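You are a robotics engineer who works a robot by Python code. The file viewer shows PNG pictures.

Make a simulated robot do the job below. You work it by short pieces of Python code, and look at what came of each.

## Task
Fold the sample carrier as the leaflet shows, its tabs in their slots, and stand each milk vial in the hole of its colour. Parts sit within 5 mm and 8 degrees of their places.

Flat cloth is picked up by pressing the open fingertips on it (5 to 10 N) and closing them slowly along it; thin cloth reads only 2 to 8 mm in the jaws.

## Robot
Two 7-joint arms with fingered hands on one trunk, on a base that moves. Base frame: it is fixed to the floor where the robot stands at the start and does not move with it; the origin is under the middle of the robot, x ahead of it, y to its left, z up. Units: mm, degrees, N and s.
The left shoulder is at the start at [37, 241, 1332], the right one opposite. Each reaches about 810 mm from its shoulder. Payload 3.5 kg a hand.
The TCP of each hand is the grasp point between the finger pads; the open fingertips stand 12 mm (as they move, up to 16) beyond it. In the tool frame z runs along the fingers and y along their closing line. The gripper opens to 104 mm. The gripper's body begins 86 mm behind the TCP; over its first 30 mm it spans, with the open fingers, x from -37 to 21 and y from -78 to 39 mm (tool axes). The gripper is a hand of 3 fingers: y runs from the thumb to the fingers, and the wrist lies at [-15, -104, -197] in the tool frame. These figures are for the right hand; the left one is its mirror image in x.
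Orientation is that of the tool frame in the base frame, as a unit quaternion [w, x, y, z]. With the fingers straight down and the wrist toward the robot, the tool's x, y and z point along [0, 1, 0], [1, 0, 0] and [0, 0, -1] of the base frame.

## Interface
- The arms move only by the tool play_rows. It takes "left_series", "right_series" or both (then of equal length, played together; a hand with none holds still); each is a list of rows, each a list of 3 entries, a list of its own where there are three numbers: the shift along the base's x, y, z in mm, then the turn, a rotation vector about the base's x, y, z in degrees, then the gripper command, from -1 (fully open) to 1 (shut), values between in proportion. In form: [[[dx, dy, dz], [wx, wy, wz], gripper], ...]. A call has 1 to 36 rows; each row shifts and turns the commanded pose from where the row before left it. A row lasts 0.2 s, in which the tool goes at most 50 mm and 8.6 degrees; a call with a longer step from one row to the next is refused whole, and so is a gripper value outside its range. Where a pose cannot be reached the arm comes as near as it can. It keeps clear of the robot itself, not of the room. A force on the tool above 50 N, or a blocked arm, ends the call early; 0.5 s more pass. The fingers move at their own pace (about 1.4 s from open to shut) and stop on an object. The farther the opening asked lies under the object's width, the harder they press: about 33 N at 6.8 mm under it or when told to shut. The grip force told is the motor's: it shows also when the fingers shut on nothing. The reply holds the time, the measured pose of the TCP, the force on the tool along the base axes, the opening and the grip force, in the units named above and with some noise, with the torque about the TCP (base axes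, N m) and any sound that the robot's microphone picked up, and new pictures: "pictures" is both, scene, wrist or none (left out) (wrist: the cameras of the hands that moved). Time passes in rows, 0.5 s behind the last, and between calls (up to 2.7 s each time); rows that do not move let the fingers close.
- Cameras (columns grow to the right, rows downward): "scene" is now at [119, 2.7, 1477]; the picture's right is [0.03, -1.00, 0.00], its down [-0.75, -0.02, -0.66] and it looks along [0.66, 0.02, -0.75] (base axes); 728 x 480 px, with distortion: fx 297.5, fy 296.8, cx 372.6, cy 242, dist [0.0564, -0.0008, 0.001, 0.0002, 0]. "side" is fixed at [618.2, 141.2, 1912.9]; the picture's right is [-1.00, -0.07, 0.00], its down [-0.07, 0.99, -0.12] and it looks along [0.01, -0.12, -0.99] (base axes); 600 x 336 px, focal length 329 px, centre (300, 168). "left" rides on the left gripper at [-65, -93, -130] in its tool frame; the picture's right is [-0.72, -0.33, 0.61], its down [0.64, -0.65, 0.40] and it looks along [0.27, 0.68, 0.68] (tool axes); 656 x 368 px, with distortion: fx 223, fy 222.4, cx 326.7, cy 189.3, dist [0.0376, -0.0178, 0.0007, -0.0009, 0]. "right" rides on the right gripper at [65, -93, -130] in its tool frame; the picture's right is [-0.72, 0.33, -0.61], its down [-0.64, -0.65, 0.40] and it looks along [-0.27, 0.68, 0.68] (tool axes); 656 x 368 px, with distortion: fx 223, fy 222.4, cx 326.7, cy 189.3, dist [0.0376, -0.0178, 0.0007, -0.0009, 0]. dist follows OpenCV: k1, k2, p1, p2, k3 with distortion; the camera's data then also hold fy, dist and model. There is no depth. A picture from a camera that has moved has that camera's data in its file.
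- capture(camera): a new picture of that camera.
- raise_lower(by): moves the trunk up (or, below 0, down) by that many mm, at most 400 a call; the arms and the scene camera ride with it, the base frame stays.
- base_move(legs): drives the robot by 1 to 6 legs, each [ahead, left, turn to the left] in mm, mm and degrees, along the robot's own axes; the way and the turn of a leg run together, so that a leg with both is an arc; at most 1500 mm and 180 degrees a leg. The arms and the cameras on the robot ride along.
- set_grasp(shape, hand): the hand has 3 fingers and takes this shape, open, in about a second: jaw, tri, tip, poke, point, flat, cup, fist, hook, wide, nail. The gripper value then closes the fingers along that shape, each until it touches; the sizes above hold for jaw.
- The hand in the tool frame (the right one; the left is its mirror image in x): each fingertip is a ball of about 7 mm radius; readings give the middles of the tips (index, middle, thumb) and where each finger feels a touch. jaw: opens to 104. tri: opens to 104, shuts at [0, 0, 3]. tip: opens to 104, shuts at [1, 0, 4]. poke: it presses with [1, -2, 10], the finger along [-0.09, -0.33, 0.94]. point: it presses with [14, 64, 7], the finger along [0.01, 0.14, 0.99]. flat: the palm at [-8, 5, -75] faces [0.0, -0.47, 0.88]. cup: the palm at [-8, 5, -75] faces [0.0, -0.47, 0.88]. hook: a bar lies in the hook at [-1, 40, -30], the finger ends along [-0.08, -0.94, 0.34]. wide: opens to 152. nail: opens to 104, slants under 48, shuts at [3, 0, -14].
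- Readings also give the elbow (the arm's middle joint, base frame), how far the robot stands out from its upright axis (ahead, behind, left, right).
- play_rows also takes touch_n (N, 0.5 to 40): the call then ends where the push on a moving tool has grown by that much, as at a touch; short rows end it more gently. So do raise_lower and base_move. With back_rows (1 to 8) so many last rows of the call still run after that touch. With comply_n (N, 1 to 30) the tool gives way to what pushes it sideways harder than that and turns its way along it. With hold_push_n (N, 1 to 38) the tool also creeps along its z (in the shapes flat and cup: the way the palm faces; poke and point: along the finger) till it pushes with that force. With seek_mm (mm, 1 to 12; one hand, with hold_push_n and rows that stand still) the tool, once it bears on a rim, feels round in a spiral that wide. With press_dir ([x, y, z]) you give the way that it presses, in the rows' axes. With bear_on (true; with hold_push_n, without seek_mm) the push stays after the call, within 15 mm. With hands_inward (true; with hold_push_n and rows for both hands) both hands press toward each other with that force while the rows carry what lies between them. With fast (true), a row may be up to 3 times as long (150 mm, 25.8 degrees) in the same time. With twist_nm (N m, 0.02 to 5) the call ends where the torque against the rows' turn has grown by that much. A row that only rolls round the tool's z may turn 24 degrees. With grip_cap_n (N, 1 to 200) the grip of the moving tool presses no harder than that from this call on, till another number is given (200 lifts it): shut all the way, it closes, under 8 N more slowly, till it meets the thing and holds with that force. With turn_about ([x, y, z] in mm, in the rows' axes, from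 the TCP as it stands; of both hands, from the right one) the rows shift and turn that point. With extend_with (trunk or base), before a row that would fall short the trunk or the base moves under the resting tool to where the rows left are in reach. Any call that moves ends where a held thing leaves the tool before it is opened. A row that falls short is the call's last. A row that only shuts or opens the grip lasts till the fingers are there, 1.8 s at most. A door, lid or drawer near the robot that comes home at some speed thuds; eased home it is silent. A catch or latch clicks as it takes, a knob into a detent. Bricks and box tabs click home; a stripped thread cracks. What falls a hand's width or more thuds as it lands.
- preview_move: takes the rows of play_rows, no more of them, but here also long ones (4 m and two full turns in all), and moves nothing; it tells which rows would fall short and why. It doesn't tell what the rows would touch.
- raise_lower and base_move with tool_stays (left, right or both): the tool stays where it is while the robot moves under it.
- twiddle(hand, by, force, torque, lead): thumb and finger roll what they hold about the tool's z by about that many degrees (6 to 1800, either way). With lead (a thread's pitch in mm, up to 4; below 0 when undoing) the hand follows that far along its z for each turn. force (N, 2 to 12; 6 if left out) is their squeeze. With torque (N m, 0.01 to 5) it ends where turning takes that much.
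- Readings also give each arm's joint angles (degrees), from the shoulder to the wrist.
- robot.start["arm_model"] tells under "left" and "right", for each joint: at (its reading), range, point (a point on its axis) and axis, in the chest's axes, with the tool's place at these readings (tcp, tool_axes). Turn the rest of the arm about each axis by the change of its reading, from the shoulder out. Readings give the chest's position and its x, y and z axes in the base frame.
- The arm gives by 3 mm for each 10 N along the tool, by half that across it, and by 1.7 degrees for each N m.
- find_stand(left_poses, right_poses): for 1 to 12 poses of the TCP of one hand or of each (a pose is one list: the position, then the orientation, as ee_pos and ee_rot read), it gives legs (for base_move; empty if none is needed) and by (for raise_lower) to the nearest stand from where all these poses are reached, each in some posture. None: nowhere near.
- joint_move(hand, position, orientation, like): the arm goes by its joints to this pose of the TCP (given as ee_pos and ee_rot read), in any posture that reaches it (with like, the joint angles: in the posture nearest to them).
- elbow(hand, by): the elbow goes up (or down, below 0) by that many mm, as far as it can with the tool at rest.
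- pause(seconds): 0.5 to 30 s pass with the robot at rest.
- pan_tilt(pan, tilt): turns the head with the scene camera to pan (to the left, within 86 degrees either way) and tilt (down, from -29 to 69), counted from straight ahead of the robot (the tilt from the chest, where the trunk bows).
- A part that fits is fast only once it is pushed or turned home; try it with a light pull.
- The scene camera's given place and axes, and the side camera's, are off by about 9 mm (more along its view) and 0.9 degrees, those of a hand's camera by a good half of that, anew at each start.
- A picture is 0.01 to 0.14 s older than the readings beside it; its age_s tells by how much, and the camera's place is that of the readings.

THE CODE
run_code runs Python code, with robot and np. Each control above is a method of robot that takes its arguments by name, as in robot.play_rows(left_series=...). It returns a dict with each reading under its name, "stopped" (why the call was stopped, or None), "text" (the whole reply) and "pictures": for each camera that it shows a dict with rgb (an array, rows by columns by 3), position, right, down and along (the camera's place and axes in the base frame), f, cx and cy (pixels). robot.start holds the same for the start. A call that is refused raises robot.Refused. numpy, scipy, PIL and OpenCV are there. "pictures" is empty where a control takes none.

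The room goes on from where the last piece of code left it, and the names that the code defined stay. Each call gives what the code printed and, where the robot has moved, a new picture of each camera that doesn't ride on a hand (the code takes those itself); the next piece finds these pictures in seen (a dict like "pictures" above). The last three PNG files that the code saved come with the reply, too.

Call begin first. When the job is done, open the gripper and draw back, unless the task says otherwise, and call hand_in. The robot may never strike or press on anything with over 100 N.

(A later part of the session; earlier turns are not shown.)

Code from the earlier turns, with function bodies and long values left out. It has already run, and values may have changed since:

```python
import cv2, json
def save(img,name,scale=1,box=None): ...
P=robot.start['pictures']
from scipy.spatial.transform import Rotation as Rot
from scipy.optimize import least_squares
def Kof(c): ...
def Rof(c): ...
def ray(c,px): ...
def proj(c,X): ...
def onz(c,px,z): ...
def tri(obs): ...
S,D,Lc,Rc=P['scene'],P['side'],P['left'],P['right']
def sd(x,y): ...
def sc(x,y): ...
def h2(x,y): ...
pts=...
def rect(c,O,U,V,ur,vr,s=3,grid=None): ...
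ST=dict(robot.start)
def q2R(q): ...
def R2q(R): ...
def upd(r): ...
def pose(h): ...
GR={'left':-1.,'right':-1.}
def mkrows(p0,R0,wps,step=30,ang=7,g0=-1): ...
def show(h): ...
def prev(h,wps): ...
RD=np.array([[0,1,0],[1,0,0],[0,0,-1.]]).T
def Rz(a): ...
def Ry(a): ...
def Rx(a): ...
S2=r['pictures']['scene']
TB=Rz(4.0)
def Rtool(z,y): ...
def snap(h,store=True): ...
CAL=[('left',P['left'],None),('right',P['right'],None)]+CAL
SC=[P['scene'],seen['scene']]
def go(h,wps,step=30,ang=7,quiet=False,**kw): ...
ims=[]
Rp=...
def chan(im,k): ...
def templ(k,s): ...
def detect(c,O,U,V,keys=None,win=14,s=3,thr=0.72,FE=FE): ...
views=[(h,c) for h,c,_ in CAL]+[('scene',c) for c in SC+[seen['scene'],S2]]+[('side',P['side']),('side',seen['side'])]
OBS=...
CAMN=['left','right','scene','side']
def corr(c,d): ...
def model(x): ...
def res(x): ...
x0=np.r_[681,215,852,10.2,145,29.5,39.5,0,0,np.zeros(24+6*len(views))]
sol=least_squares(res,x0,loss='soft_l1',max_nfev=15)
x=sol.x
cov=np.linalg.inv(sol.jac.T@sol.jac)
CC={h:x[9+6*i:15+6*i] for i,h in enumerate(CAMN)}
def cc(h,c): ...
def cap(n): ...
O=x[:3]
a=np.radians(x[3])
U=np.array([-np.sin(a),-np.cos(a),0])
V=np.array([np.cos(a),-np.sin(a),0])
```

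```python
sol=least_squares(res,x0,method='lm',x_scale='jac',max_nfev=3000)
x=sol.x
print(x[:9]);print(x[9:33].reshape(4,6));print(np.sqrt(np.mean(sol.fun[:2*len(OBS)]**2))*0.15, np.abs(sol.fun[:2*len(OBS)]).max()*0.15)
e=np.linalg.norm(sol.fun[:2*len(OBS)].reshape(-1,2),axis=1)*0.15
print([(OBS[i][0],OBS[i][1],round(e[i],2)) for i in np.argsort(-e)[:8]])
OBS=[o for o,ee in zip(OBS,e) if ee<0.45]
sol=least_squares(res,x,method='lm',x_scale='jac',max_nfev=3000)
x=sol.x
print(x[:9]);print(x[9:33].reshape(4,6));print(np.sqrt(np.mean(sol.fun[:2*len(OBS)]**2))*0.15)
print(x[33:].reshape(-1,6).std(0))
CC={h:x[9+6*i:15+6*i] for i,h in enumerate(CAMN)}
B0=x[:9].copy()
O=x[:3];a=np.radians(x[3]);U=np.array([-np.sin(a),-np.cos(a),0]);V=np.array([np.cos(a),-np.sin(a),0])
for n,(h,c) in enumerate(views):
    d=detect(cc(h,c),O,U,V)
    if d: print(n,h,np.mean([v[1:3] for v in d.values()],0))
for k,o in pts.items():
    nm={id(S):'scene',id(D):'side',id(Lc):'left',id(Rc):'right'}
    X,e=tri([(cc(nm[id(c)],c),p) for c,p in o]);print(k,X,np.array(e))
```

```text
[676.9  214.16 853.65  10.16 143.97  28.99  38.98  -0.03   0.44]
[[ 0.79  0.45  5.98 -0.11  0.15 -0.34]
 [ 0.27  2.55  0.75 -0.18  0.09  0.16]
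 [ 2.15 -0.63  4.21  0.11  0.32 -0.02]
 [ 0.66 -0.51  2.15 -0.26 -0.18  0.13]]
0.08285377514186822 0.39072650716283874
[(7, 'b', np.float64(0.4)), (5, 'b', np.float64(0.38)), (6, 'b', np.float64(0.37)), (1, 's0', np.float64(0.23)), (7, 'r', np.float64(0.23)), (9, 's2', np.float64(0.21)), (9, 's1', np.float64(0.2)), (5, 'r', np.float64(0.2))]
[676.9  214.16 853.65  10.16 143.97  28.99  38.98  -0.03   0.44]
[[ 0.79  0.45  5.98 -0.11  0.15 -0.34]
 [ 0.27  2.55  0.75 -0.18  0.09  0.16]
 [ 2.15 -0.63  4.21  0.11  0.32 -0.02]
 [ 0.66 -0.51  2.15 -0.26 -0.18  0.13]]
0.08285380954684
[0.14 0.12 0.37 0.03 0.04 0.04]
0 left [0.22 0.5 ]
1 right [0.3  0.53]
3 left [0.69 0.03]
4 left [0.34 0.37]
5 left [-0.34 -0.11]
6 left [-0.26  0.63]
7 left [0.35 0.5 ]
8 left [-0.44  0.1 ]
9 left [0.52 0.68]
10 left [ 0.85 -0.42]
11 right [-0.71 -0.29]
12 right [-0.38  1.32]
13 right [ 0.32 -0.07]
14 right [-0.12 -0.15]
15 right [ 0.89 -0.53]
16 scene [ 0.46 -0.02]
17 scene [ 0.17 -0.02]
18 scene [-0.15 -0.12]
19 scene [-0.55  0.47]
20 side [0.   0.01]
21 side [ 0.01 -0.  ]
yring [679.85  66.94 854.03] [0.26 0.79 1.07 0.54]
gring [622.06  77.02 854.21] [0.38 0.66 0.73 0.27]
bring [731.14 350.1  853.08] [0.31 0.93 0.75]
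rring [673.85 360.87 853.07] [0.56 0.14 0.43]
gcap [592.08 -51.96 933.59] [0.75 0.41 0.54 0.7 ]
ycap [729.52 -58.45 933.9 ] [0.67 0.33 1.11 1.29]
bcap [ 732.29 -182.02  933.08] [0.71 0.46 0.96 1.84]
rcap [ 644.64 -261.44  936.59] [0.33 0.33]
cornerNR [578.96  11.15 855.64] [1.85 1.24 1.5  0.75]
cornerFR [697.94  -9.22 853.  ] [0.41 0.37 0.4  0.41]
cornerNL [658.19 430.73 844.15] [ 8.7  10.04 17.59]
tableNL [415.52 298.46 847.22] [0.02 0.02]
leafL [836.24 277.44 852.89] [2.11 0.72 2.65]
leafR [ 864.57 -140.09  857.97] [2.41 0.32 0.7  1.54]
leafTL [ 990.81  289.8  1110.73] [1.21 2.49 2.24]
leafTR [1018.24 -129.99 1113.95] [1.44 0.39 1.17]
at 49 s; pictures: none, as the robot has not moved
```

```python
c=cc('scene',seen['scene']);c2=cc('side',seen['side'])
Xb=TB[:,0];Yb=TB[:,1]
E0=np.array([415.5,298.5,851.])
save(np.hstack([rect(k,E0,-Yb,Xb,(-40,60),(-30,470),2.2,20) for k in (c,c2,cc(*views[11]),cc(*views[3]))]),'a.png')
def prof(n,ur,vr):
    im=rect(cc(*views[n]),O,U,V,ur,vr,5).astype(float).mean(2)
    return im
save(np.vstack([rect(cc(*views[11]),O,U,V,(-230,20),(-70,70),5,10),rect(cc(*views[13]),O,U,V,(-20,230),(-70,70),5,10)]),'b.png')
C1,L1,L2,L3=70,45,58,43.5
def chain(a1,a2,a3,d=24):
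    p1=np.array([C1,0.]);f=lambda a:np.array([np.cos(np.radians(a)),np.sin(np.radians(a))])
    p2=p1+L1*f(a1);p3=p2+L2*f(a1+a2);return p2,p3,p3+d*f(a1+a2+a3),p3+(L3+3)*f(a1+a2+a3)
Oc=E0+125*Xb-38*Yb+[0,0,2.6];print(Oc)
def W(s,v,z,sg=1): return Oc+sg*s*Xb+v*Yb+np.array([0,0,z])
def pinchpose(a1,a2,a3,sg,flip,v=48,d=24):
    _,_,pp,_=chain(a1,a2,a3,d);ph=np.radians(a1+a2+a3)
    n=-sg*np.sin(ph)*Xb+np.cos(ph)*np.array([0,0,1.])
    return (W(pp[0],v,pp[1],sg),Rtool(-Yb,flip*n))
for nm,sg,fl,seq in [('far3',1,-1,[(90,0,a) for a in (0,30,60,90,120)]),('near3',-1,1,[(90,0,a) for a in (0,30,60,90,120)]),('far4',1,1,[(90,a,90) for a in (90,45,0,45,90)]),('near4',-1,-1,[(90,a,90) for a in (90,45,0,45,90)])]:
    w=[pinchpose(*q,sg,fl) for q in seq]
    print(nm,prev('left',w))
    print(robot.find_stand(left_poses=[list(p)+R2q(R) for p,R in w])['text'])
```

```text
[542.85 269.31 853.6 ]
far3 left hand would fall short: row 3, 4, 5 (row 3: the arm is stretched; short by 6.0 mm and 16.0 degrees; the last pose is in reach with the trunk moved by -250.0 mm; with extend_with the robot looks for a place from which the rows are in reach)
left fingertips at the last pose, as now bent (base frame): [[554.0, 316.0, 991.0], [568.0, 316.0, 1000.0], [617.0, 321.0, 893.0]]
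legs: []
by: -300.0
near3 every row is in reach
left fingertips at the last pose, as now bent (base frame): [[466.0, 310.0, 891.0], [451.0, 308.0, 898.0], [519.0, 314.0, 995.0]]
legs: []
by: -100.0
far4 every row is in reach
left fingertips at the last pose, as now bent (base frame): [[609.0, 320.0, 880.0], [610.0, 319.0, 863.0], [492.0, 312.0, 874.0]]
legs: []
by: -200.0
near4 left hand would fall short: row 3, 4 (row 3: the arm is stretched; short by 23.0 mm and 23.0 degrees; another posture of the arm reaches the last pose; with extend_with the robot looks for a place from which the rows are in reach)
left fingertips at the last pose, as now bent (base frame): [[585.0, 318.0, 880.0], [586.0, 317.0, 863.0], [468.0, 311.0, 874.0]]
legs: []
by: -200.0
at 49 s; pictures: scene, side, a.png, b.png
```

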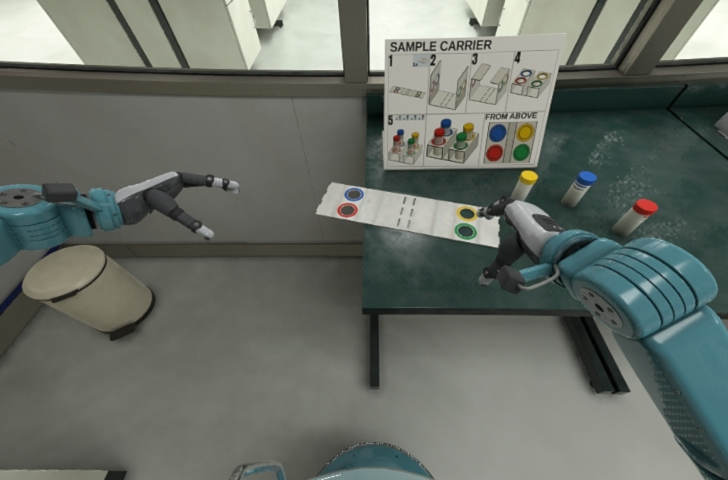

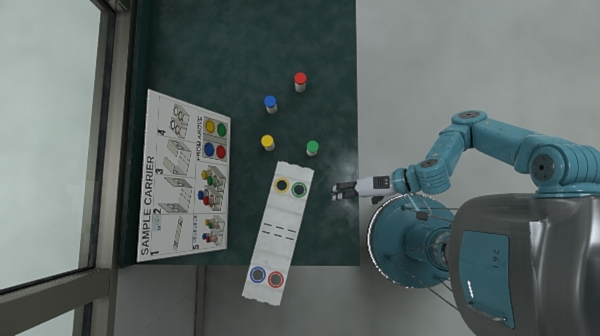

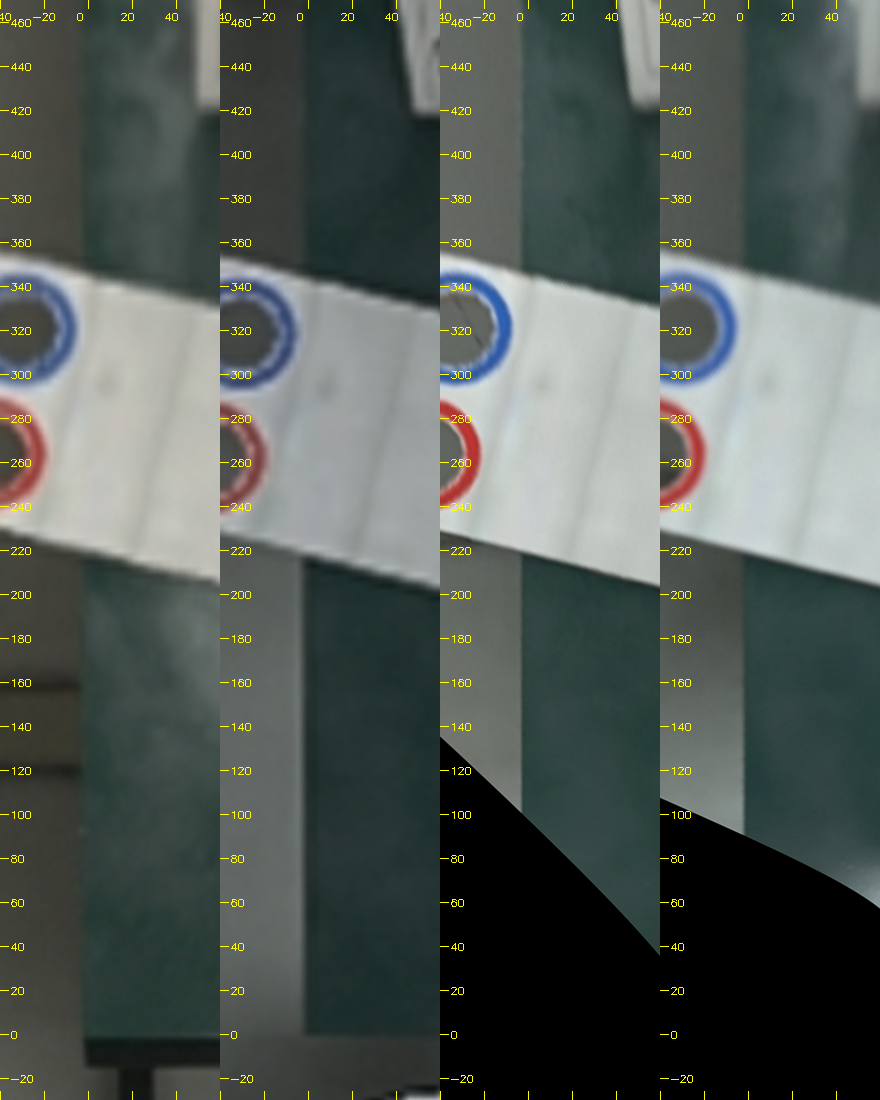

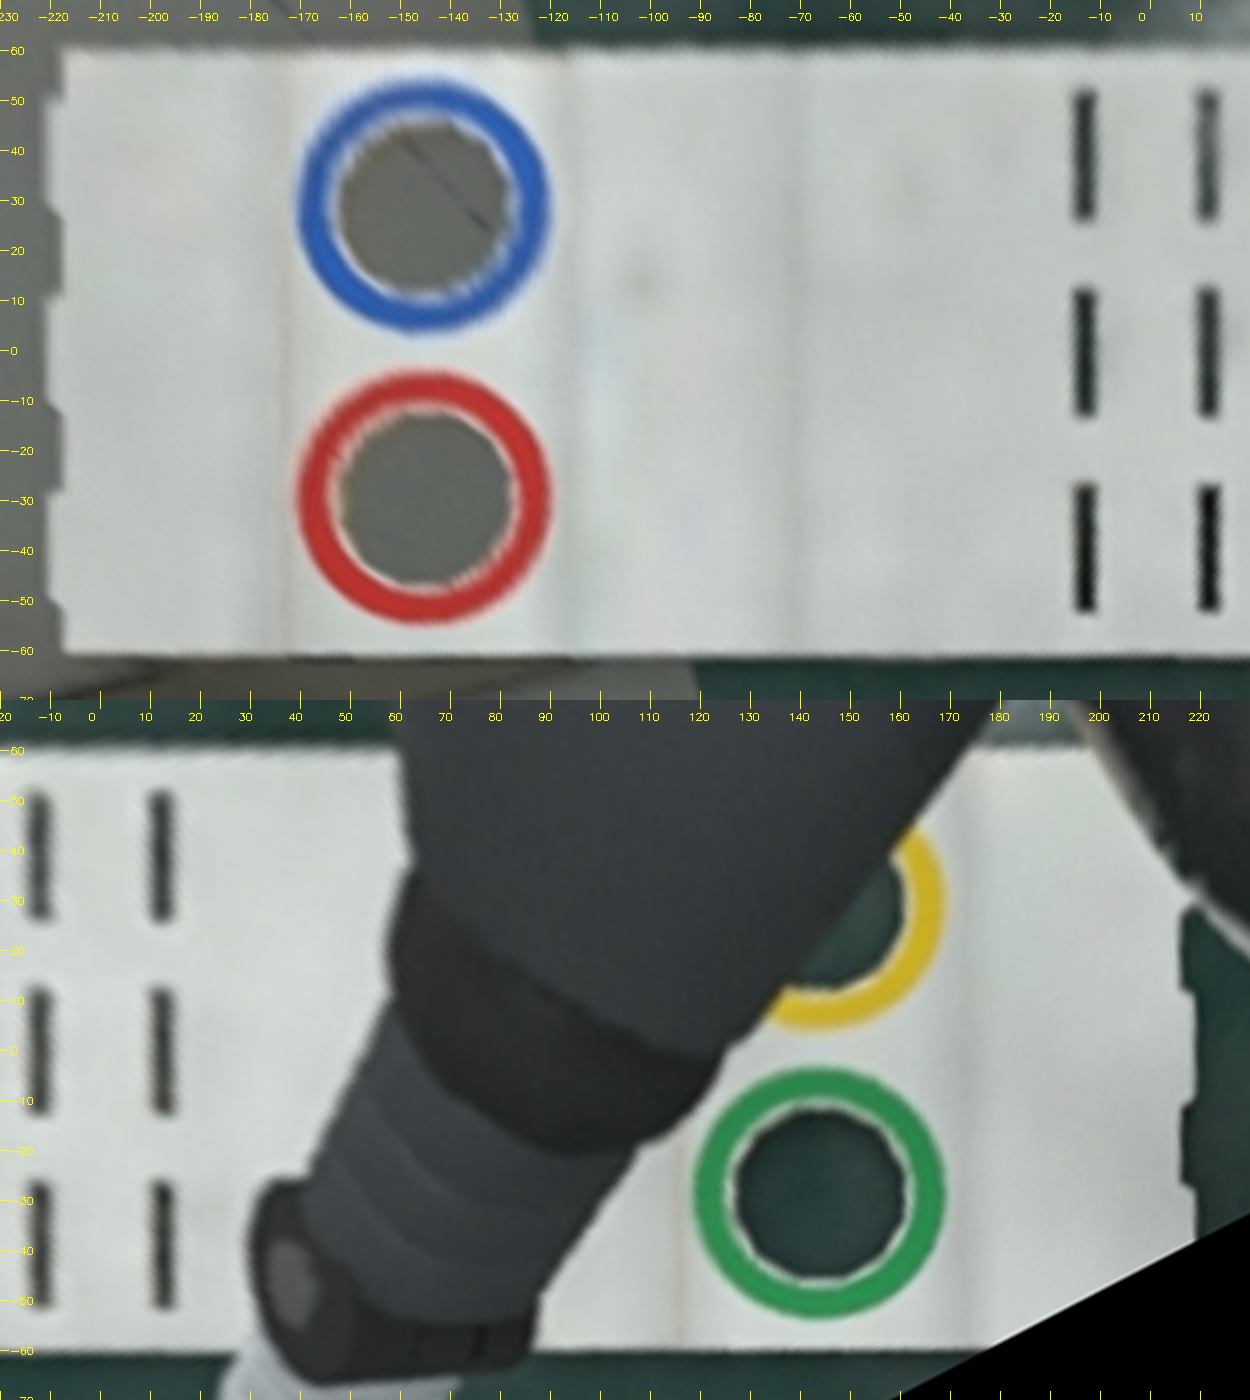

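```python
r=upd(robot.raise_lower(by=-170,tool_stays='both'))
print(r['text'])
E0=E0+2*Yb
Oc=E0+125*Xb-38*Yb;Oc[2]=853.6;print(Oc)
R0=Rtool([0,0,-1],-U);R1=Rtool([0,0,-1],Xb)
print(prev('right',[(O+[0,0,70],R0),(O+[0,0,12],R0),(O+[-100,0,12],Rz(-20)@R0),(Oc+[0,0,12],R1)]))
```

```text
t: 50.5
left_ee_pos: [520.2, 558.8, 1001.1]
left_ee_rot: [0.372, 0.601, 0.601, -0.373]
left_force: [-0.5, 0.6, 0.3]
left_wrist_torque: [-0.03, -0.01, 0.02]
left_gripper_width: 103.7
left_finger_force: 0.0
left_shape: jaw
left_fingertips: [[-6.2, 57.9, 3.4], [11.3, 58.8, 3.1], [0.1, -58.6, 1.6]]
left_joint angles: [48.8, 68.2, -57.7, 87.2, 146.9, -36.9, -10.5]
left_elbow: [147.3, 773.0, 1143.5]
right_ee_pos: [468.5, 99.9, 998.8]
right_ee_rot: [-0.005, 0.705, 0.679, 0.203]
right_force: [-0.1, -0.1, -0.4]
right_wrist_torque: [-0.03, 0.01, 0.01]
right_gripper_width: 103.6
right_finger_force: 0.0
right_shape: jaw
right_fingertips: [[6.6, 58.7, 3.3], [-10.5, 59.6, 4.4], [0.0, -58.2, 2.4]]
right_joint angles: [13.3, 29.8, -16.8, 143.5, 12.2, -85.7, 48.9]
right_elbow: [164.7, -121.5, 971.3]
right hand out of reach, approached as far as the arm can: row 1
trunk travel left (down, up): [-328.0, 426.0]
robot x, y, heading: [19.0, 251.5, 4.1]
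stands out: [597.0, 240.0, 577.0, 452.0]
chest position: [58.2, 253.8, 1235.7]
chest axes: [[0.9923, 0.0665, -0.1047], [-0.0668, 0.9978, 0.0], [0.1044, 0.007, 0.9945]]
head pan, tilt: [0.0, 52.0]
[542.71 271.31 853.6 ]
right hand would fall short: row 1, 2 (row 1: the arm is stretched; short by 9.0 mm and 3.0 degrees; another posture of the arm reaches the last pose; with extend_with the robot looks for a place from which the rows are in reach)
right fingertips at the last pose, as now bent (base frame): [[602.0, 281.0, 862.0], [604.0, 264.0, 862.0], [485.0, 267.0, 864.0]]
at 51 s; pictures: scene, side
```

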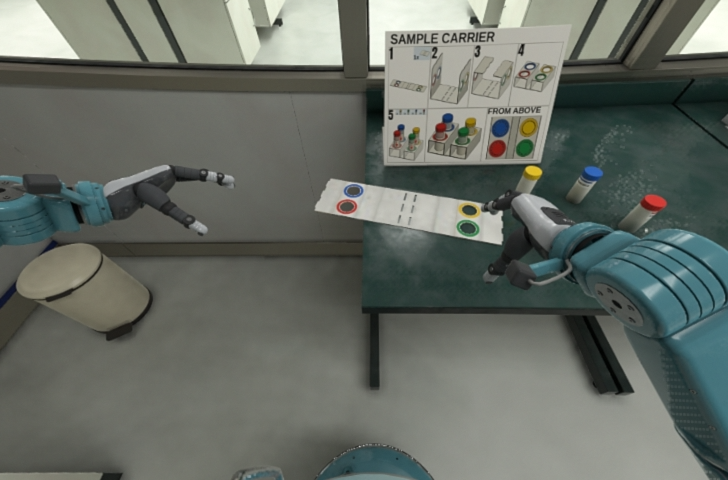

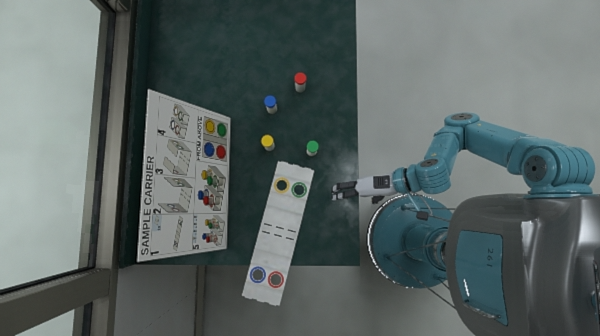

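```python
go('right',[([620,200,960],Rz(-30)@R0)])
r=upd(robot.raise_lower(by=-130,tool_stays='both'))
print(r['text'])
print(prev('right',[(O+[0,0,70],R0),(O+[0,0,12],R0),(O+[-100,0,12],Rz(-20)@R0),(Oc+[0,0,12],R1)]))
```

```text
>> ["right joints allow a turn about the tool's z of: [130.0, -50.0]"]
right t 53.0 p [620.4 198.5 959.6] F [-0.5  0.3  0.6] T [0.0, 0.02, -0.02] w 103.6 gf 0.1 J [ 58.  17. -38.  79.  50. -76. -11.] stop None
t: 55.6
left_ee_pos: [520.9, 559.1, 1000.4]
left_ee_rot: [0.372, 0.601, 0.601, -0.373]
left_force: [-0.5, 0.3, 0.9]
left_wrist_torque: [0.01, 0.02, 0.0]
left_gripper_width: 103.7
left_finger_force: 0.2
left_shape: jaw
left_fingertips: [[-6.2, 57.9, 3.4], [11.3, 58.8, 3.1], [0.1, -58.6, 1.6]]
left_joint angles: [64.6, 82.9, -53.4, 105.4, 140.3, -38.2, 12.3]
left_elbow: [143.7, 796.7, 1077.0]
right_ee_pos: [619.8, 198.9, 960.6]
right_ee_rot: [0.001, 0.345, 0.938, -0.001]
right_force: [0.1, 0.5, -0.2]
right_wrist_torque: [0.0, -0.01, -0.03]
right_gripper_width: 103.6
right_finger_force: 0.0
right_shape: jaw
right_fingertips: [[6.6, 58.7, 3.3], [-10.5, 59.6, 4.4], [0.0, -58.2, 2.4]]
right_joint angles: [73.9, 18.1, -33.4, 93.0, 54.4, -95.3, 0.7]
right_elbow: [410.0, -40.9, 980.9]
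trunk travel left (down, up): [-198.0, 556.0]
robot x, y, heading: [19.0, 251.5, 4.1]
stands out: [662.0, 240.0, 599.0, 391.0]
chest position: [100.8, 257.0, 1105.2]
chest axes: [[0.9731, 0.0652, -0.2211], [-0.0668, 0.9978, 0.0], [0.2206, 0.0148, 0.9753]]
head pan, tilt: [0.0, 52.0]
every row is in reach
right fingertips at the last pose, as now bent (base frame): [[601.0, 281.0, 861.0], [603.0, 264.0, 860.0], [484.0, 267.0, 862.0]]
at 56 s; pictures: scene, side
```

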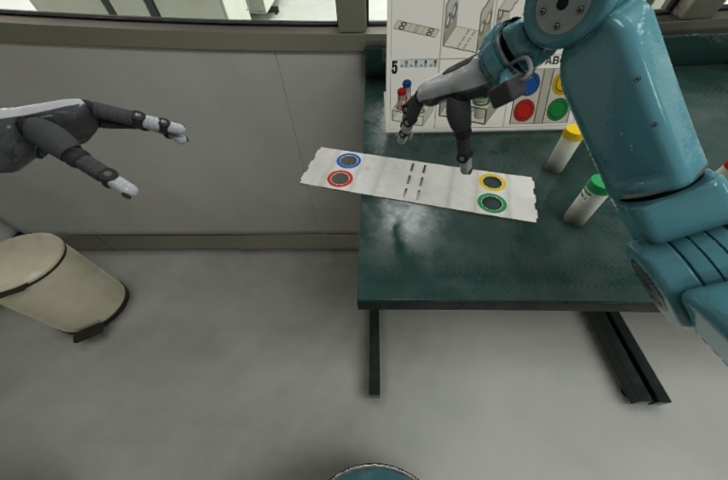

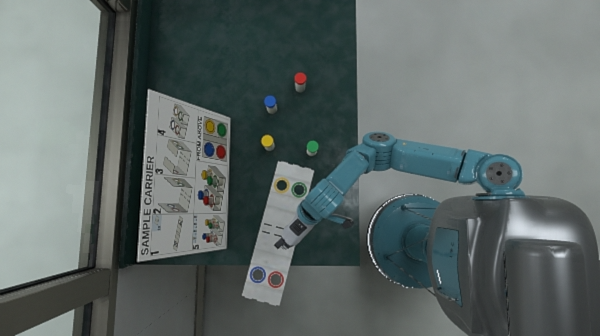

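```python
def show(h):
    p,R=pose(h)
    print(h,'t',ST['t'],'p',p,'F',np.array(ST[h+'_force']),'T',ST[h+'_wrist_torque'],'w',ST[h+'_gripper_width'],'gf',ST[h+'_finger_force'],'J',np.array(ST[h+'_joint angles']).round(0).astype(int),'elb',np.array(ST[h+'_elbow']).round(0).astype(int),'stop',ST.get('stopped'))
r=upd(robot.elbow(hand='right',by=130));show('right')
go('right',[(O+[0,0,60],R0,-0.6)],step=15,ang=5)
print(ST['right_fingertips'])
```

```text
right t 57.3 p [619.9 198.9 959.3] F [ 0.1  0.3 -0.4] T [0.0, 0.01, 0.01] w 103.6 gf 0.1 J [104  36 -82  93  84 -63  13] elb [ 408 -119 1113] stop None
   >> ["right joints allow a turn about the tool's z of: [150.0, -20.0]"]
right t 59.2 p [675.9 213.5 912.6] F [ 0.6 -0.2  1.3] T [-0.01, -0.02, 0.0] w 82.3 gf 0.0 J [ 97  19 -74  53 103 -71 -46] elb [ 436  -34 1079] stop None
[[6.1, 48.1, 3.5], [-10.7, 48.9, 3.6], [-0.3, -49.0, 3.2]]
at 59 s; pictures: scene, side
```

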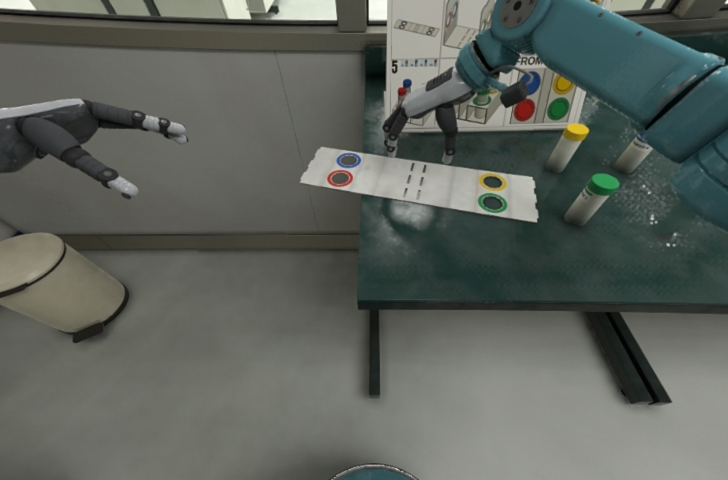

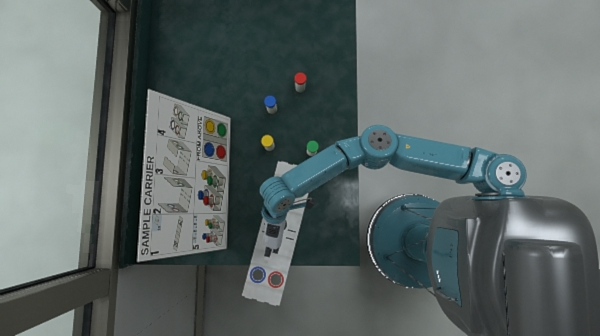

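```python
go('right',[(O+[0,0,22],R0)],step=15)
r=go('right',[(O+[0,0,4],R0)],step=2,touch_n=4)
print(r['text'])
def rows(h,lst,**kw):
    r=upd(robot.play_rows(**{h+'_series':lst},**kw));GR[h]=lst[-1][2]
    extra=[l for l in r['text'].split('\n') if not any(l.startswith(k) for k in ('t:','left_','right_','trunk travel','robot x','stands out','chest ','head pan','left joints allow','right joints allow'))]
    if extra: print('   >>',extra)
    show(h);return r
r=rows('right',[[[0,0,0],[0,0,0],-0.6]]*3+[[[-5,0,0],[0,0,-1],-0.6]]*8,hold_push_n=6)
```

```text
>> ["right joints allow a turn about the tool's z of: [150.0, -10.0]"]
right t 60.3 p [678.3 213.6 875.5] F [-0.3  0.7 -1.1] T [-0.04, 0.01, 0.0] w 82.3 gf 0.1 J [ 94  19 -77  52 104 -67 -48] elb [ 430  -33 1063] stop None
   >> ["right joints allow a turn about the tool's z of: [150.0, -10.0]", "stopped in row 9 (right hand): the force on the tool changed by as much as was asked; the commanded pose now lies on the row's line, as far along as the tool got"]
right t 62.6 p [676.4 216.9 864.1] F [ 0.4 -0.8  0.3] T [0.03, 0.02, 0.01] w 82.2 gf 0.1 J [ 93  19 -77  53 103 -66 -48] elb [ 430  -36 1055] stop stopped in row 9 (right hand): the force on the tool changed by as much as was asked; the commanded pose now lies on the row's line, as far along as the tool got
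t: 62.6
left_ee_pos: [521.0, 559.1, 1000.2]
left_ee_rot: [0.372, 0.601, 0.6, -0.374]
left_force: [0.5, -0.5, 0.2]
left_wrist_torque: [-0.02, -0.01, 0.0]
left_gripper_width: 103.7
left_finger_force: 0.1
left_shape: jaw
left_fingertips: [[-6.2, 57.9, 3.4], [11.3, 58.8, 3.1], [0.1, -58.6, 1.6]]
left_joint angles: [64.8, 83.0, -53.2, 105.6, 140.3, -38.3, 12.5]
left_elbow: [140.9, 799.3, 1074.1]
right_ee_pos: [676.4, 216.9, 864.1]
right_ee_rot: [0.002, 0.089, 0.996, 0.003]
right_force: [0.4, -0.8, 0.3]
right_wrist_torque: [0.03, 0.02, 0.01]
right_gripper_width: 82.2
right_finger_force: 0.1
right_shape: jaw
right_fingertips: [[6.1, 48.1, 3.5], [-10.7, 48.9, 3.6], [-0.3, -49.0, 3.2]]
right_touch: [-, [-7.4, 50.0, 11.8], -]
right_joint angles: [93.0, 19.1, -76.6, 53.4, 103.3, -65.7, -48.4]
right_elbow: [430.3, -36.1, 1054.7]
right joints allow a turn about the tool's z of: [150.0, -10.0]
trunk travel left (down, up): [-198.0, 556.0]
robot x, y, heading: [19.0, 251.5, 4.1]
stands out: [697.0, 240.0, 600.0, 385.0]
chest position: [101.8, 257.1, 1104.3]
chest axes: [[0.9726, 0.0652, -0.223], [-0.0669, 0.9978, 0.0], [0.2225, 0.0149, 0.9748]]
head pan, tilt: [0.0, 52.0]
stopped in row 9 (right hand): the force on the tool changed by as much as was asked; the commanded pose now lies on the row's line, as far along as the tool got
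right t 65.3 p [637.6 216.3 863.2] F [1.9 0.1 5. ] T [0.19, -0.12, -0.06] w 82.2 gf 0.0 J [ 92  29 -80  76  94 -58 -26] elb [ 419  -83 1053] stop None
at 65 s; pictures: scene, side
```

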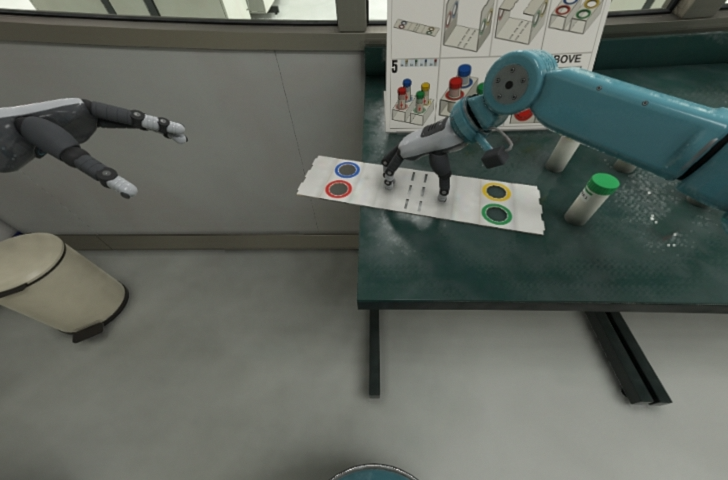

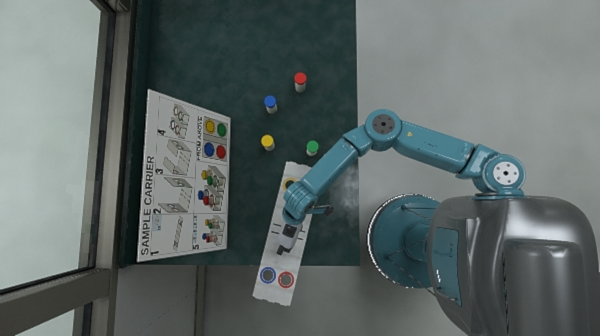

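```python
FE={'b':(-144,29),'r':(-144,-29),'y':(144,29),'g':(144,-29),'s0':(0,-39),'s1':(0,0),'s2':(0,39)}
def UV(th):
    a=np.radians(th);return np.array([np.cos(a),np.sin(a),0]),np.array([-np.sin(a),np.cos(a),0])
ZB=853.4
def fitblank(cams,O,th,keys=None,win=25,verbose=True):
    O=np.array([O[0],O[1],ZB])
    for it in range(3):
        U,V=UV(th);A=[];Bq=[]
        for c in cams:
            d=detect(c,O,U,V,keys=keys,win=win if it==0 else 6,FE=FE,thr=0.75)
            for k,v in d.items(): A.append(FE[k]);Bq.append((O+(FE[k][0]+v[1])*U+(FE[k][1]+v[2])*V)[:2])
        A=np.array(A,float);Bq=np.array(Bq)
        f=lambda x:(x[:2]+A[:,:1]*UV(x[2])[0][:2]+A[:,1:]*UV(x[2])[1][:2]-Bq).ravel()
        s=least_squares(f,[O[0],O[1],th],loss='soft_l1');O=np.r_[s.x[:2],ZB];th=s.x[2]
    if verbose: print('blank',O,round(th,2),'n',len(A),'rms',np.sqrt(np.mean(s.fun**2)).round(2))
    return O,th
Ob,th=fitblank([cap('scene'),cap('side')],[640,216],-98)
p,R=pose('right');print(p,Rot.from_matrix(R@RD.T).as_rotvec(degrees=True),ST.get('right_touch'),ST['right_fingertips'])
```

```text
blank [647.03 212.63 853.4 ] -99.41 n 10 rms 0.25
[637.6 216.3 863.2] [ 0.   -0.69 71.7 ] [None, [-8.1, 49.5, 12.3], [1.6, -52.5, 10.2]] [[6.1, 48.1, 3.5], [-10.8, 48.9, 2.9], [-0.2, -50.0, 2.7]]
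at 65 s; pictures: none, as the robot has not moved
```

```python
def still(h,n=3,**kw):
    return rows(h,[[[0,0,0],[0,0,0],GR[h]]]*n,**kw)
p,R=pose('right')
ax=R[:,0]
# thumb (-y) down = toward +z tool: turn about tool x by a negative angle
r=rows('right',[[[0,0,0],list(-0.4*ax),-0.6]]*2+[[[0,0,0],[0,0,0],-0.6]]*4,hold_push_n=6)
print(np.array(ST['right_wrist_torque'])@R,ST.get('right_touch'))
```

```text
right t 66.7 p [637.1 216.4 864.6] F [1.8 0.  5.7] T [0.1, -0.08, -0.05] w 82.7 gf 0.0 J [ 92  29 -79  77  94 -58 -26] elb [ 418  -86 1048] stop None
[-0.12 -0.05  0.05] [None, [-8.4, 48.7, 11.9], [3.6, -55.3, 9.7]]
at 67 s; pictures: scene, side
```

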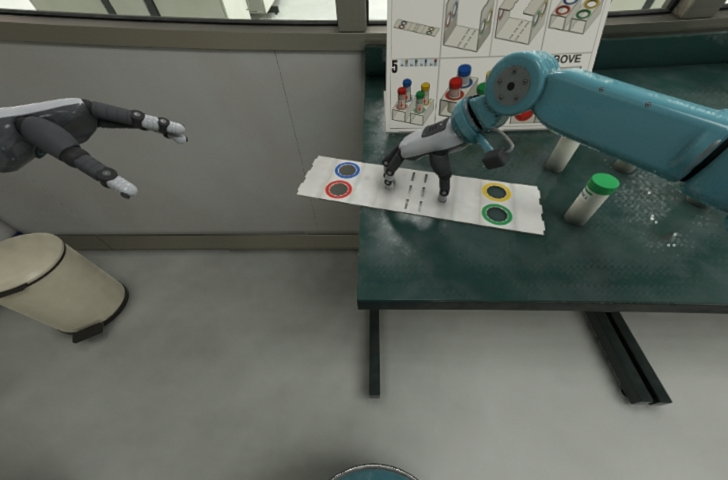

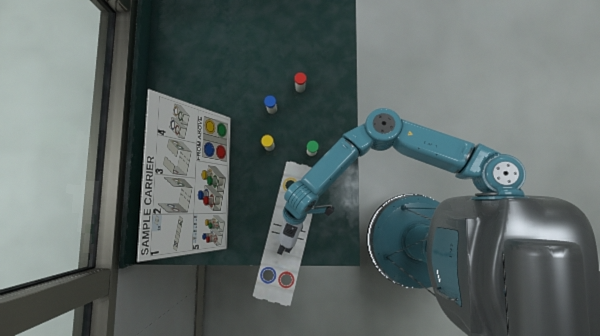

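```python
r=rows('right',[[[0,0,0],list(-0.5*ax),-0.6]]*2+[[[0,0,0],[0,0,0],-0.6]]*3,hold_push_n=6)
p0,R0=pose('right');print(np.array(ST['right_wrist_torque'])@R0,ST.get('right_touch'))
r=rows('right',[[[-4,0.5,0],[0,0,-1.33],-0.6]]*15,hold_push_n=6)
p,R=pose('right');print(np.array(ST['right_wrist_torque'])@R,ST.get('right_touch'))
Ob,th=fitblank([cap('scene'),cap('side')],Ob+p-p0,th-15)
```

```text
right t 68.0 p [637.  216.3 864.7] F [1.9 0.5 6. ] T [-0.31, 0.16, 0.02] w 85.0 gf 0.1 J [ 92  29 -79  77  95 -58 -26] elb [ 417  -86 1051] stop None
[ 0.34  0.06 -0.02] [None, None, [3.1, -55.2, 11.0]]
right t 71.5 p [577.3 223.3 864.9] F [2.1 0.2 6.2] T [-0.27, 0.23, 0.13] w 85.3 gf 0.0 J [ 92  37 -83 104  68 -56  22] elb [ 402 -122 1051] stop None
[ 0.35  0.02 -0.13] [None, None, [3.7, -56.2, 11.0]]
blank [578.47 224.06 853.4 ] -108.57 n 10 rms 0.21
at 72 s; pictures: scene, side
```

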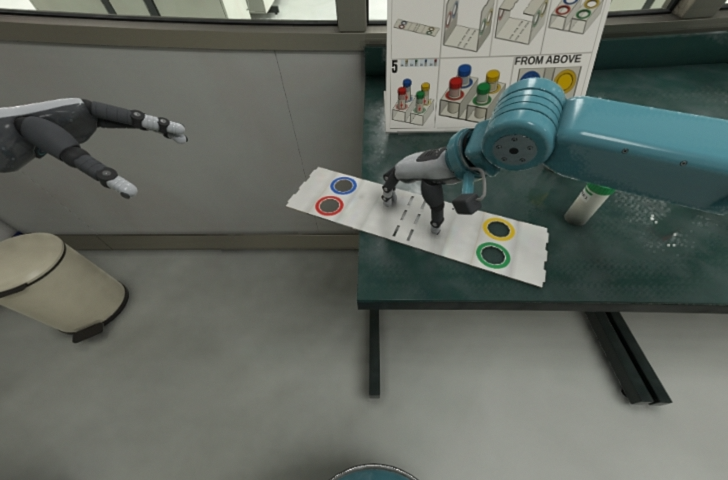

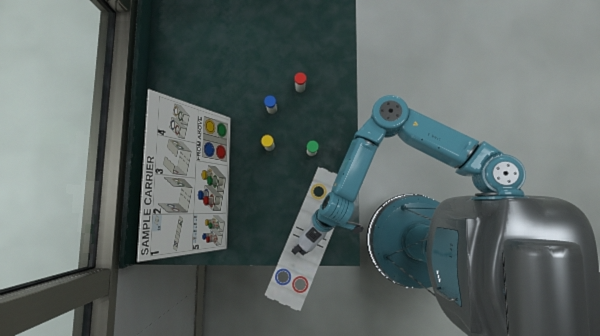

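```python
def balance(h,F,n=3):
    for i in range(n):
        p,R=pose(h);tx=(np.array(ST[h+'_wrist_torque'])@R)[0]
        if abs(tx)<0.02*F*0.6: break
        d=float(np.clip(tx*1.0,-0.35,0.35))
        upd(robot.play_rows(**{h+'_series':[[[0,0,0],list(d*R[:,0]),GR[h]]]+[[[0,0,0],[0,0,0],GR[h]]]*2},hold_push_n=F))
    p,R=pose(h);print('tx',(np.array(ST[h+'_wrist_torque'])@R).round(2),ST.get(h+'_touch'))
p,R=pose('right')
U,V=UV(th)
Rn=Rtool([0,0,-1],-U);Rn=Rot.from_rotvec(-0.9*Rn[:,0],degrees=True).as_matrix()@Rn
go('right',[(p+[0,0,12],R),(Ob+[0,0,20],Rn,-0.8)],step=6,ang=4)
still('right',3)
go('right',[(Ob+[0,0,12],Rn)],step=4)
still('right',6,hold_push_n=9)
balance('right',9,4)
p0,R0=pose('right')
r=rows('right',[[[-1.5,1.0,0],[0,0,-2],-0.8]]*10,hold_push_n=9)
p,R=pose('right');print(np.array(ST['right_wrist_torque'])@R,ST.get('right_touch'))
Ob,th=fitblank([cap('scene'),cap('side')],Ob+p-p0,th-15)
```

```text
>> ["right joints allow a turn about the tool's z of: [200.0, -100.0]"]
right t 73.3 p [576.1 224.9 870. ] F [0.8 0.2 0.2] T [0.01, 0.01, -0.01] w 91.5 gf 0.0 J [ 91  36 -80  95  88 -56 -10] elb [ 402 -118 1051] stop None
right t 74.0 p [576.1 224.9 870.2] F [ 0.8 -0.4  0.8] T [-0.03, -0.02, 0.0] w 91.5 gf 0.1 J [ 91  36 -80  95  88 -56 -10] elb [ 402 -118 1051] stop None
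   >> ["right joints allow a turn about the tool's z of: [200.0, -90.0]"]
right t 75.1 p [581.1 224.2 865.7] F [0.6 0.  0.3] T [0.06, -0.01, 0.02] w 91.5 gf 0.0 J [ 91  35 -80  94  87 -56 -12] elb [ 404 -112 1049] stop None
right t 76.4 p [581.  225.1 862.9] F [-0.3 -0.7  8.5] T [0.06, -0.02, -0.02] w 93.4 gf 0.0 J [ 90  35 -80  94  87 -55 -12] elb [ 405 -113 1049] stop None
tx [-0.06 -0.    0.02] [None, [-8.1, 54.7, 11.3], [0.4, -55.0, 8.9]]
right t 78.9 p [567.1 234.3 864.9] F [ 1.8 -1.9 10.2] T [-0.32, 0.19, 0.1] w 92.3 gf 2.7 J [ 91  36 -82 106  65 -58  25] elb [ 403 -116 1048] stop None
[ 0.37 -0.05 -0.1 ] [[5.8, 46.8, 12.2], [-6.8, 52.0, 11.5], [-2.9, -52.5, 11.3]]
blank [576.13 228.85 853.4 ] -115.23 n 9 rms 0.22
at 79 s; pictures: scene, side
```

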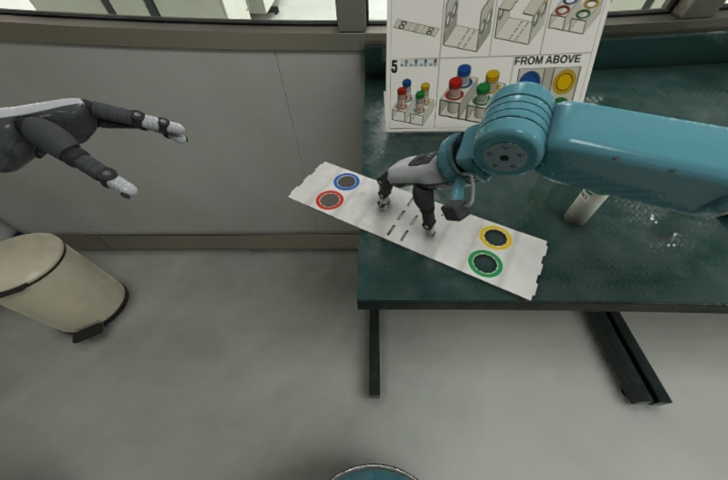

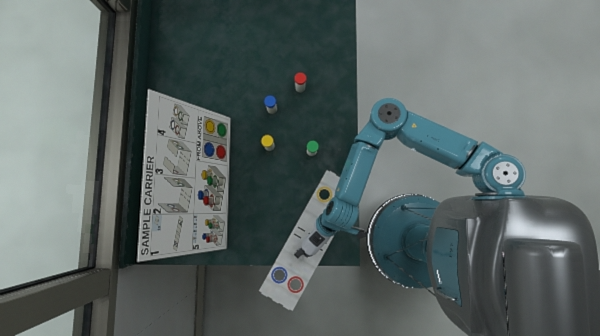

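```python
p,R=pose('right')
go('right',[(p+[0,0,25],R),([560,120,930],Rtool([0,0.6,-1],[1,0.2,0]))],step=15,ang=5)
Ob,th=fitblank([cap('scene'),cap('side'),cap('right')],Ob,th)
U,V=UV(th)
Rg=Rtool(V,[0,0,-1])
pg=Ob-102*U-55*V+[0,0,-1.5]
print(pg,(pg-E0)@Yb)
OH=25
Oc=E0+125*Xb-(60-OH)*Yb;Oc[2]=ZB
Uf,Vf=UV(-176)
pf=Oc-102*Uf-55*Vf+[0,0,-1.5];Rf=Rtool(Vf,[0,0,-1])
print(prev('left',[(pg-90*V+[0,40,30],Rg),(pg-50*V,Rg),(pg,Rg),(pf,Rf)]))
```

```text
>> ["right joints allow a turn about the tool's z of: [170.0, -130.0]", 'stopped in row 3 (right hand): the held thing left the tool; the commanded pose is now the measured one']
right t 79.9 p [566.4 233.5 872.2] F [-0.4 -0.2 -0.3] T [-0.04, 0.0, -0.02] w 96.6 gf 0.1 J [ 91  36 -81 106  66 -60  25] elb [ 404 -117 1050] stop stopped in row 3 (right hand): the held thing left the tool; the commanded pose is now the measured one
blank [575.8  228.83 853.4 ] -115.4 n 13 rms 0.84
[569.87 344.57 851.9 ] 33.185542258796865
left hand would fall short: row 1 (row 1: joint 4, 7 at its end (1 is at the shoulder); short by 24.0 mm and 16.0 degrees; another posture of the arm reaches the last pose; with extend_with the robot looks for a place from which the rows are in reach)
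left fingertips at the last pose, as now bent (base frame): [[647.0, 336.0, 794.0], [630.0, 333.0, 793.0], [641.0, 336.0, 911.0]]
at 80 s; pictures: scene, side
```

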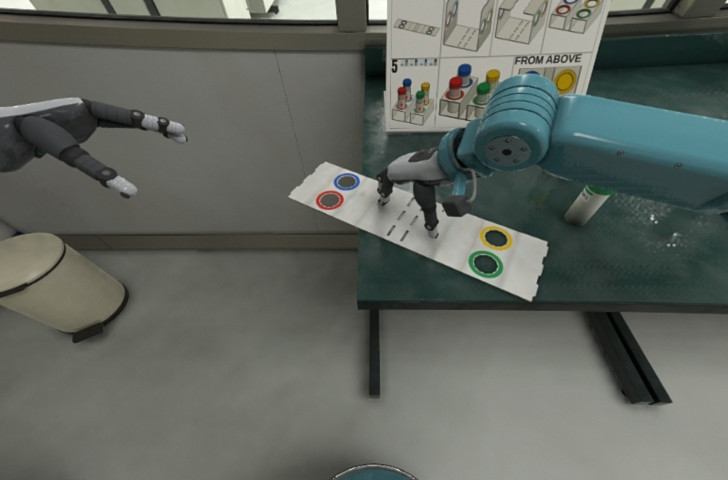

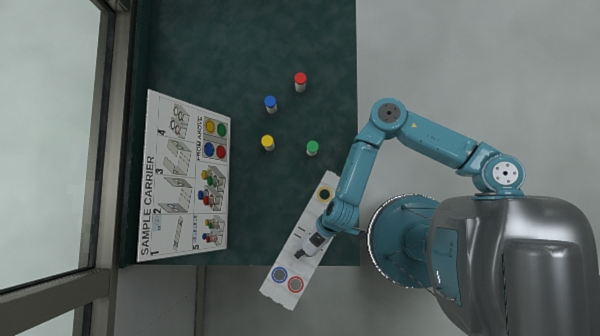

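```python
p,R=pose('right')
go('right',[(p+[0,0,25],R,-1),([570,120,930],Rtool([0,0.6,-1],[1,0.2,0]))],step=15,ang=5)
AM=robot.start['arm_model']
def chest():
    return np.array(ST['chest position']),np.array(ST['chest axes']).T
def fk(h,q,ch=None,allp=False):
    m=AM[h];R=np.eye(3);t=np.zeros(3);P=[];A=[]
    for i in range(7):
        a=np.array(m['axis'][i]);a=a/np.linalg.norm(a);pt=np.array(m['point'][i])
        P.append(R@pt+t);A.append(R@a)
        Ri=Rot.from_rotvec(a*np.radians(q[i]-m['at'][i])).as_matrix()
        t=R@(pt-Ri@pt)+t;R=R@Ri
    c0,Cr=ch or chest()
    p=c0+Cr@(R@np.array(m['tcp'])+t);Rt=Cr@R@np.array(m['tool_axes']).T
    if allp: return p,Rt,c0+np.array(P)@Cr.T,np.array(A)@Cr.T
    return p,Rt
for h in('left','right'):
    p,R=fk(h,ST[h+'_joint angles']);print(p,pose(h)[0],Rot.from_matrix(R@pose(h)[1].T).magnitude()*57.3)
def ik(h,p,R,q0,ch=None,it=60):
    q=np.array(q0,float);rg=np.array(AM[h]['range'])
    for _ in range(it):
        pc,Rc_,Pp,A=fk(h,q,ch,True)
        e=np.r_[p-pc,200*Rot.from_matrix(R@Rc_.T).as_rotvec()]
        if np.linalg.norm(e)<0.3: break
        J=np.vstack([np.cross(A,pc-Pp).T,200*A.T])
        dq=np.degrees(J.T@np.linalg.solve(J@J.T+15**2*np.eye(6),e))
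        dq*=min(1,25/np.abs(dq).max());q=np.clip(q+dq,rg[:,0],rg[:,1])
    return q,np.linalg.norm(e)
def margin(h,q):
    rg=np.array(AM[h]['range']);return np.min(np.minimum(q-rg[:,0],rg[:,1]-q))
def postures(h,wps,n=40,ch=None,seed=0,top=6):
    rng=np.random.default_rng(seed);rg=np.array(AM[h]['range']);out=[]
    for _ in range(n):
        q=rng.uniform(rg[:,0]*0.7,rg[:,1]*0.7);qs=[];ok=True
        for w in wps:
            q,e=ik(h,np.array(w[0]),w[1],q,ch)
            if e>1.5: ok=False;break
            qs.append(q)
        if ok: out.append((min(margin(h,q) for q in qs),qs))
    out.sort(key=lambda t:-t[0])
    for m,qs in out[:top]:
        print(round(m),qs[0].round(0).astype(int),fk(h,qs[0],ch,True)[2][3].round(0),'->',qs[-1].round(0).astype(int),fk(h,qs[-1],ch,True)[2][3].round(0))
    return out
def interp(w0,w1,n):
    rv=Rot.from_matrix(w1[1]@w0[1].T).as_rotvec()
    return [(np.array(w0[0])+(np.array(w1[0])-w0[0])*t,Rot.from_rotvec(rv*t).as_matrix()@w0[1]) for t in np.linspace(0,1,n+1)[1:]]
path=[(pg-60*V,Rg),(pg,Rg)]+interp((pg,Rg),(pf,Rf),4)
o=postures('left',path)
```

```text
>> ["right joints allow a turn about the tool's z of: [130.0, -200.0]"]
right t 83.2 p [569.9 119.5 930.2] F [ 0.2  0.1 -0.4] T [-0.01, 0.01, -0.03] w 100.4 gf 0.0 J [ 81  64 -68 121  64 -49  66] elb [ 302 -232 1055] stop None
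[ 519.97  559.16 1000.18] [ 520.   557.3 1000. ] 0.1590546153555377
[569.51 119.63 929.5 ] [569.9 119.5 930.2] 0.1608536490212678
9 [ 109   36 -134  135    1  -61  -71] [ 351.  673. 1112.] -> [ 101   26 -120   61  -12   49  -96] [ 377.  626. 1078.]
8 [  5 -11 -11 135   7 -80 157] [ 95. 432. 806.] -> [ 58   4  -7  61  61 -96 105] [336. 531. 909.]
0 [ 120   24 -147  135   -2  -61  -53] [ 372.  625. 1164.] -> [  92   29 -100   61  -35   53  -85] [ 367.  637. 1043.]
0 [  8   2 -18 135   9 -78 172] [108. 502. 799.] -> [ 60  11 -20  61  73 -89 108] [336. 560. 917.]
0 [  72   48  -92  135    8  -64 -107] [281. 715. 986.] -> [ 111   17 -147   61   23   50 -115] [ 392.  590. 1120.]
0 [  3 -23  -6 135   5 -81 144] [ 93. 377. 824.] -> [  58    0    1   61   53 -100  103] [337. 512. 908.]
at 83 s; pictures: scene, side
```

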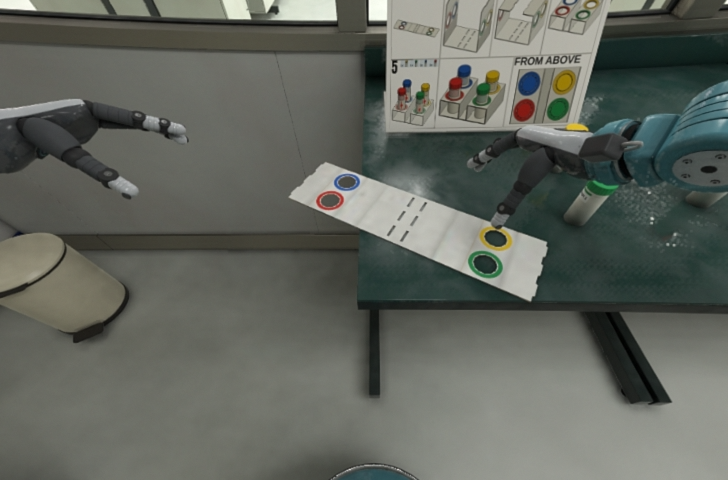

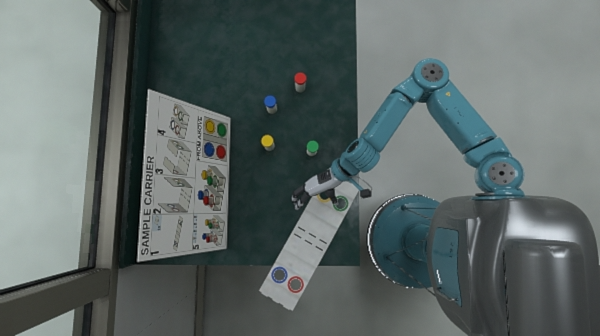

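```python
Rg2=Rtool(V,[0,0,1]);Rf2=Rtool(Vf,[0,0,1])
print('palm down');o2=postures('left',[(pg-60*V,Rg2),(pg,Rg2)]+interp((pg,Rg2),(pf,Rf2),4),n=25,top=3)
for nm,sg,fl,seq in [('far3',1,-1,[(90,0,a) for a in (0,30,60,90,120)]),('far3b',1,1,[(90,0,a) for a in (0,30,60,90,120)]),('near3',-1,1,[(90,0,a) for a in (0,30,60,90,120)]),('far4',1,1,[(90,a,90) for a in (0,30,60,90)]),('near4',-1,-1,[(90,a,90) for a in (0,30,60,90)]),('near4b',-1,1,[(90,a,90) for a in (0,30,60,90)])]:
    print(nm);postures('left',[pinchpose(*q,sg,fl) for q in seq],n=20,top=3)
```

```text
palm down
far3
far3b
near3
10 [  22   38  -27  133 -129   26  -97] [155. 679. 864.] -> [ 52  22 -23 100 -82 100 -18] [296. 614. 898.]
10 [ 34  51 -43 133  22 -16 119] [182. 724. 916.] -> [ 70  41 -56 100 119 -75 154] [304. 693. 984.]
10 [ 35  51 -45 133  18 -15 124] [185. 728. 921.] -> [ 74  43 -61 100 122 -72 152] [306. 699. 998.]
far4
31 [ 87  40 -75  89 118 -58 126] [ 332.  688. 1043.] -> [ 44  43 -60 102  22   7 116] [227. 695. 907.]
30 [ 75  36 -56  89 -75  69 -49] [329. 671. 997.] -> [  48   45  -65  102 -134   -9  -86] [235. 701. 919.]
27 [ 77  37 -58  89 -73  67 -49] [ 329.  674. 1002.] -> [  47   44  -64  102 -137   -8  -82] [234. 700. 917.]
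near4
37 [ 55  38 -67  86  15  64  52] [273. 673. 921.] -> [ 44  46 -63 107  57   7  81] [218. 707. 914.]
37 [ 50  36 -59  86   8  63  56] [263. 665. 905.] -> [ 41  46 -60 107  45   6  92] [212. 704. 907.]
21 [ 33  18 -23  86 -29  68  84] [224. 588. 838.] -> [ 36  43 -52 107 -17   4 151] [199. 693. 891.]
near4b
14 [ 81  51 -71 114 -71  52 -39] [ 287.  729. 1032.] -> [ 76  21 -79  46 -22 101 -16] [361. 597. 976.]
11 [ 66  46 -51 114 -80  64 -35] [282. 711. 980.] -> [ 70  19 -61  46 -36 104 -10] [352. 589. 954.]
10 [ 64  45 -49 114 -81  66 -35] [281. 708. 973.] -> [ 69  18 -59  46 -38 105 -10] [351. 587. 951.]
at 83 s; pictures: none, as the robot has not moved
```

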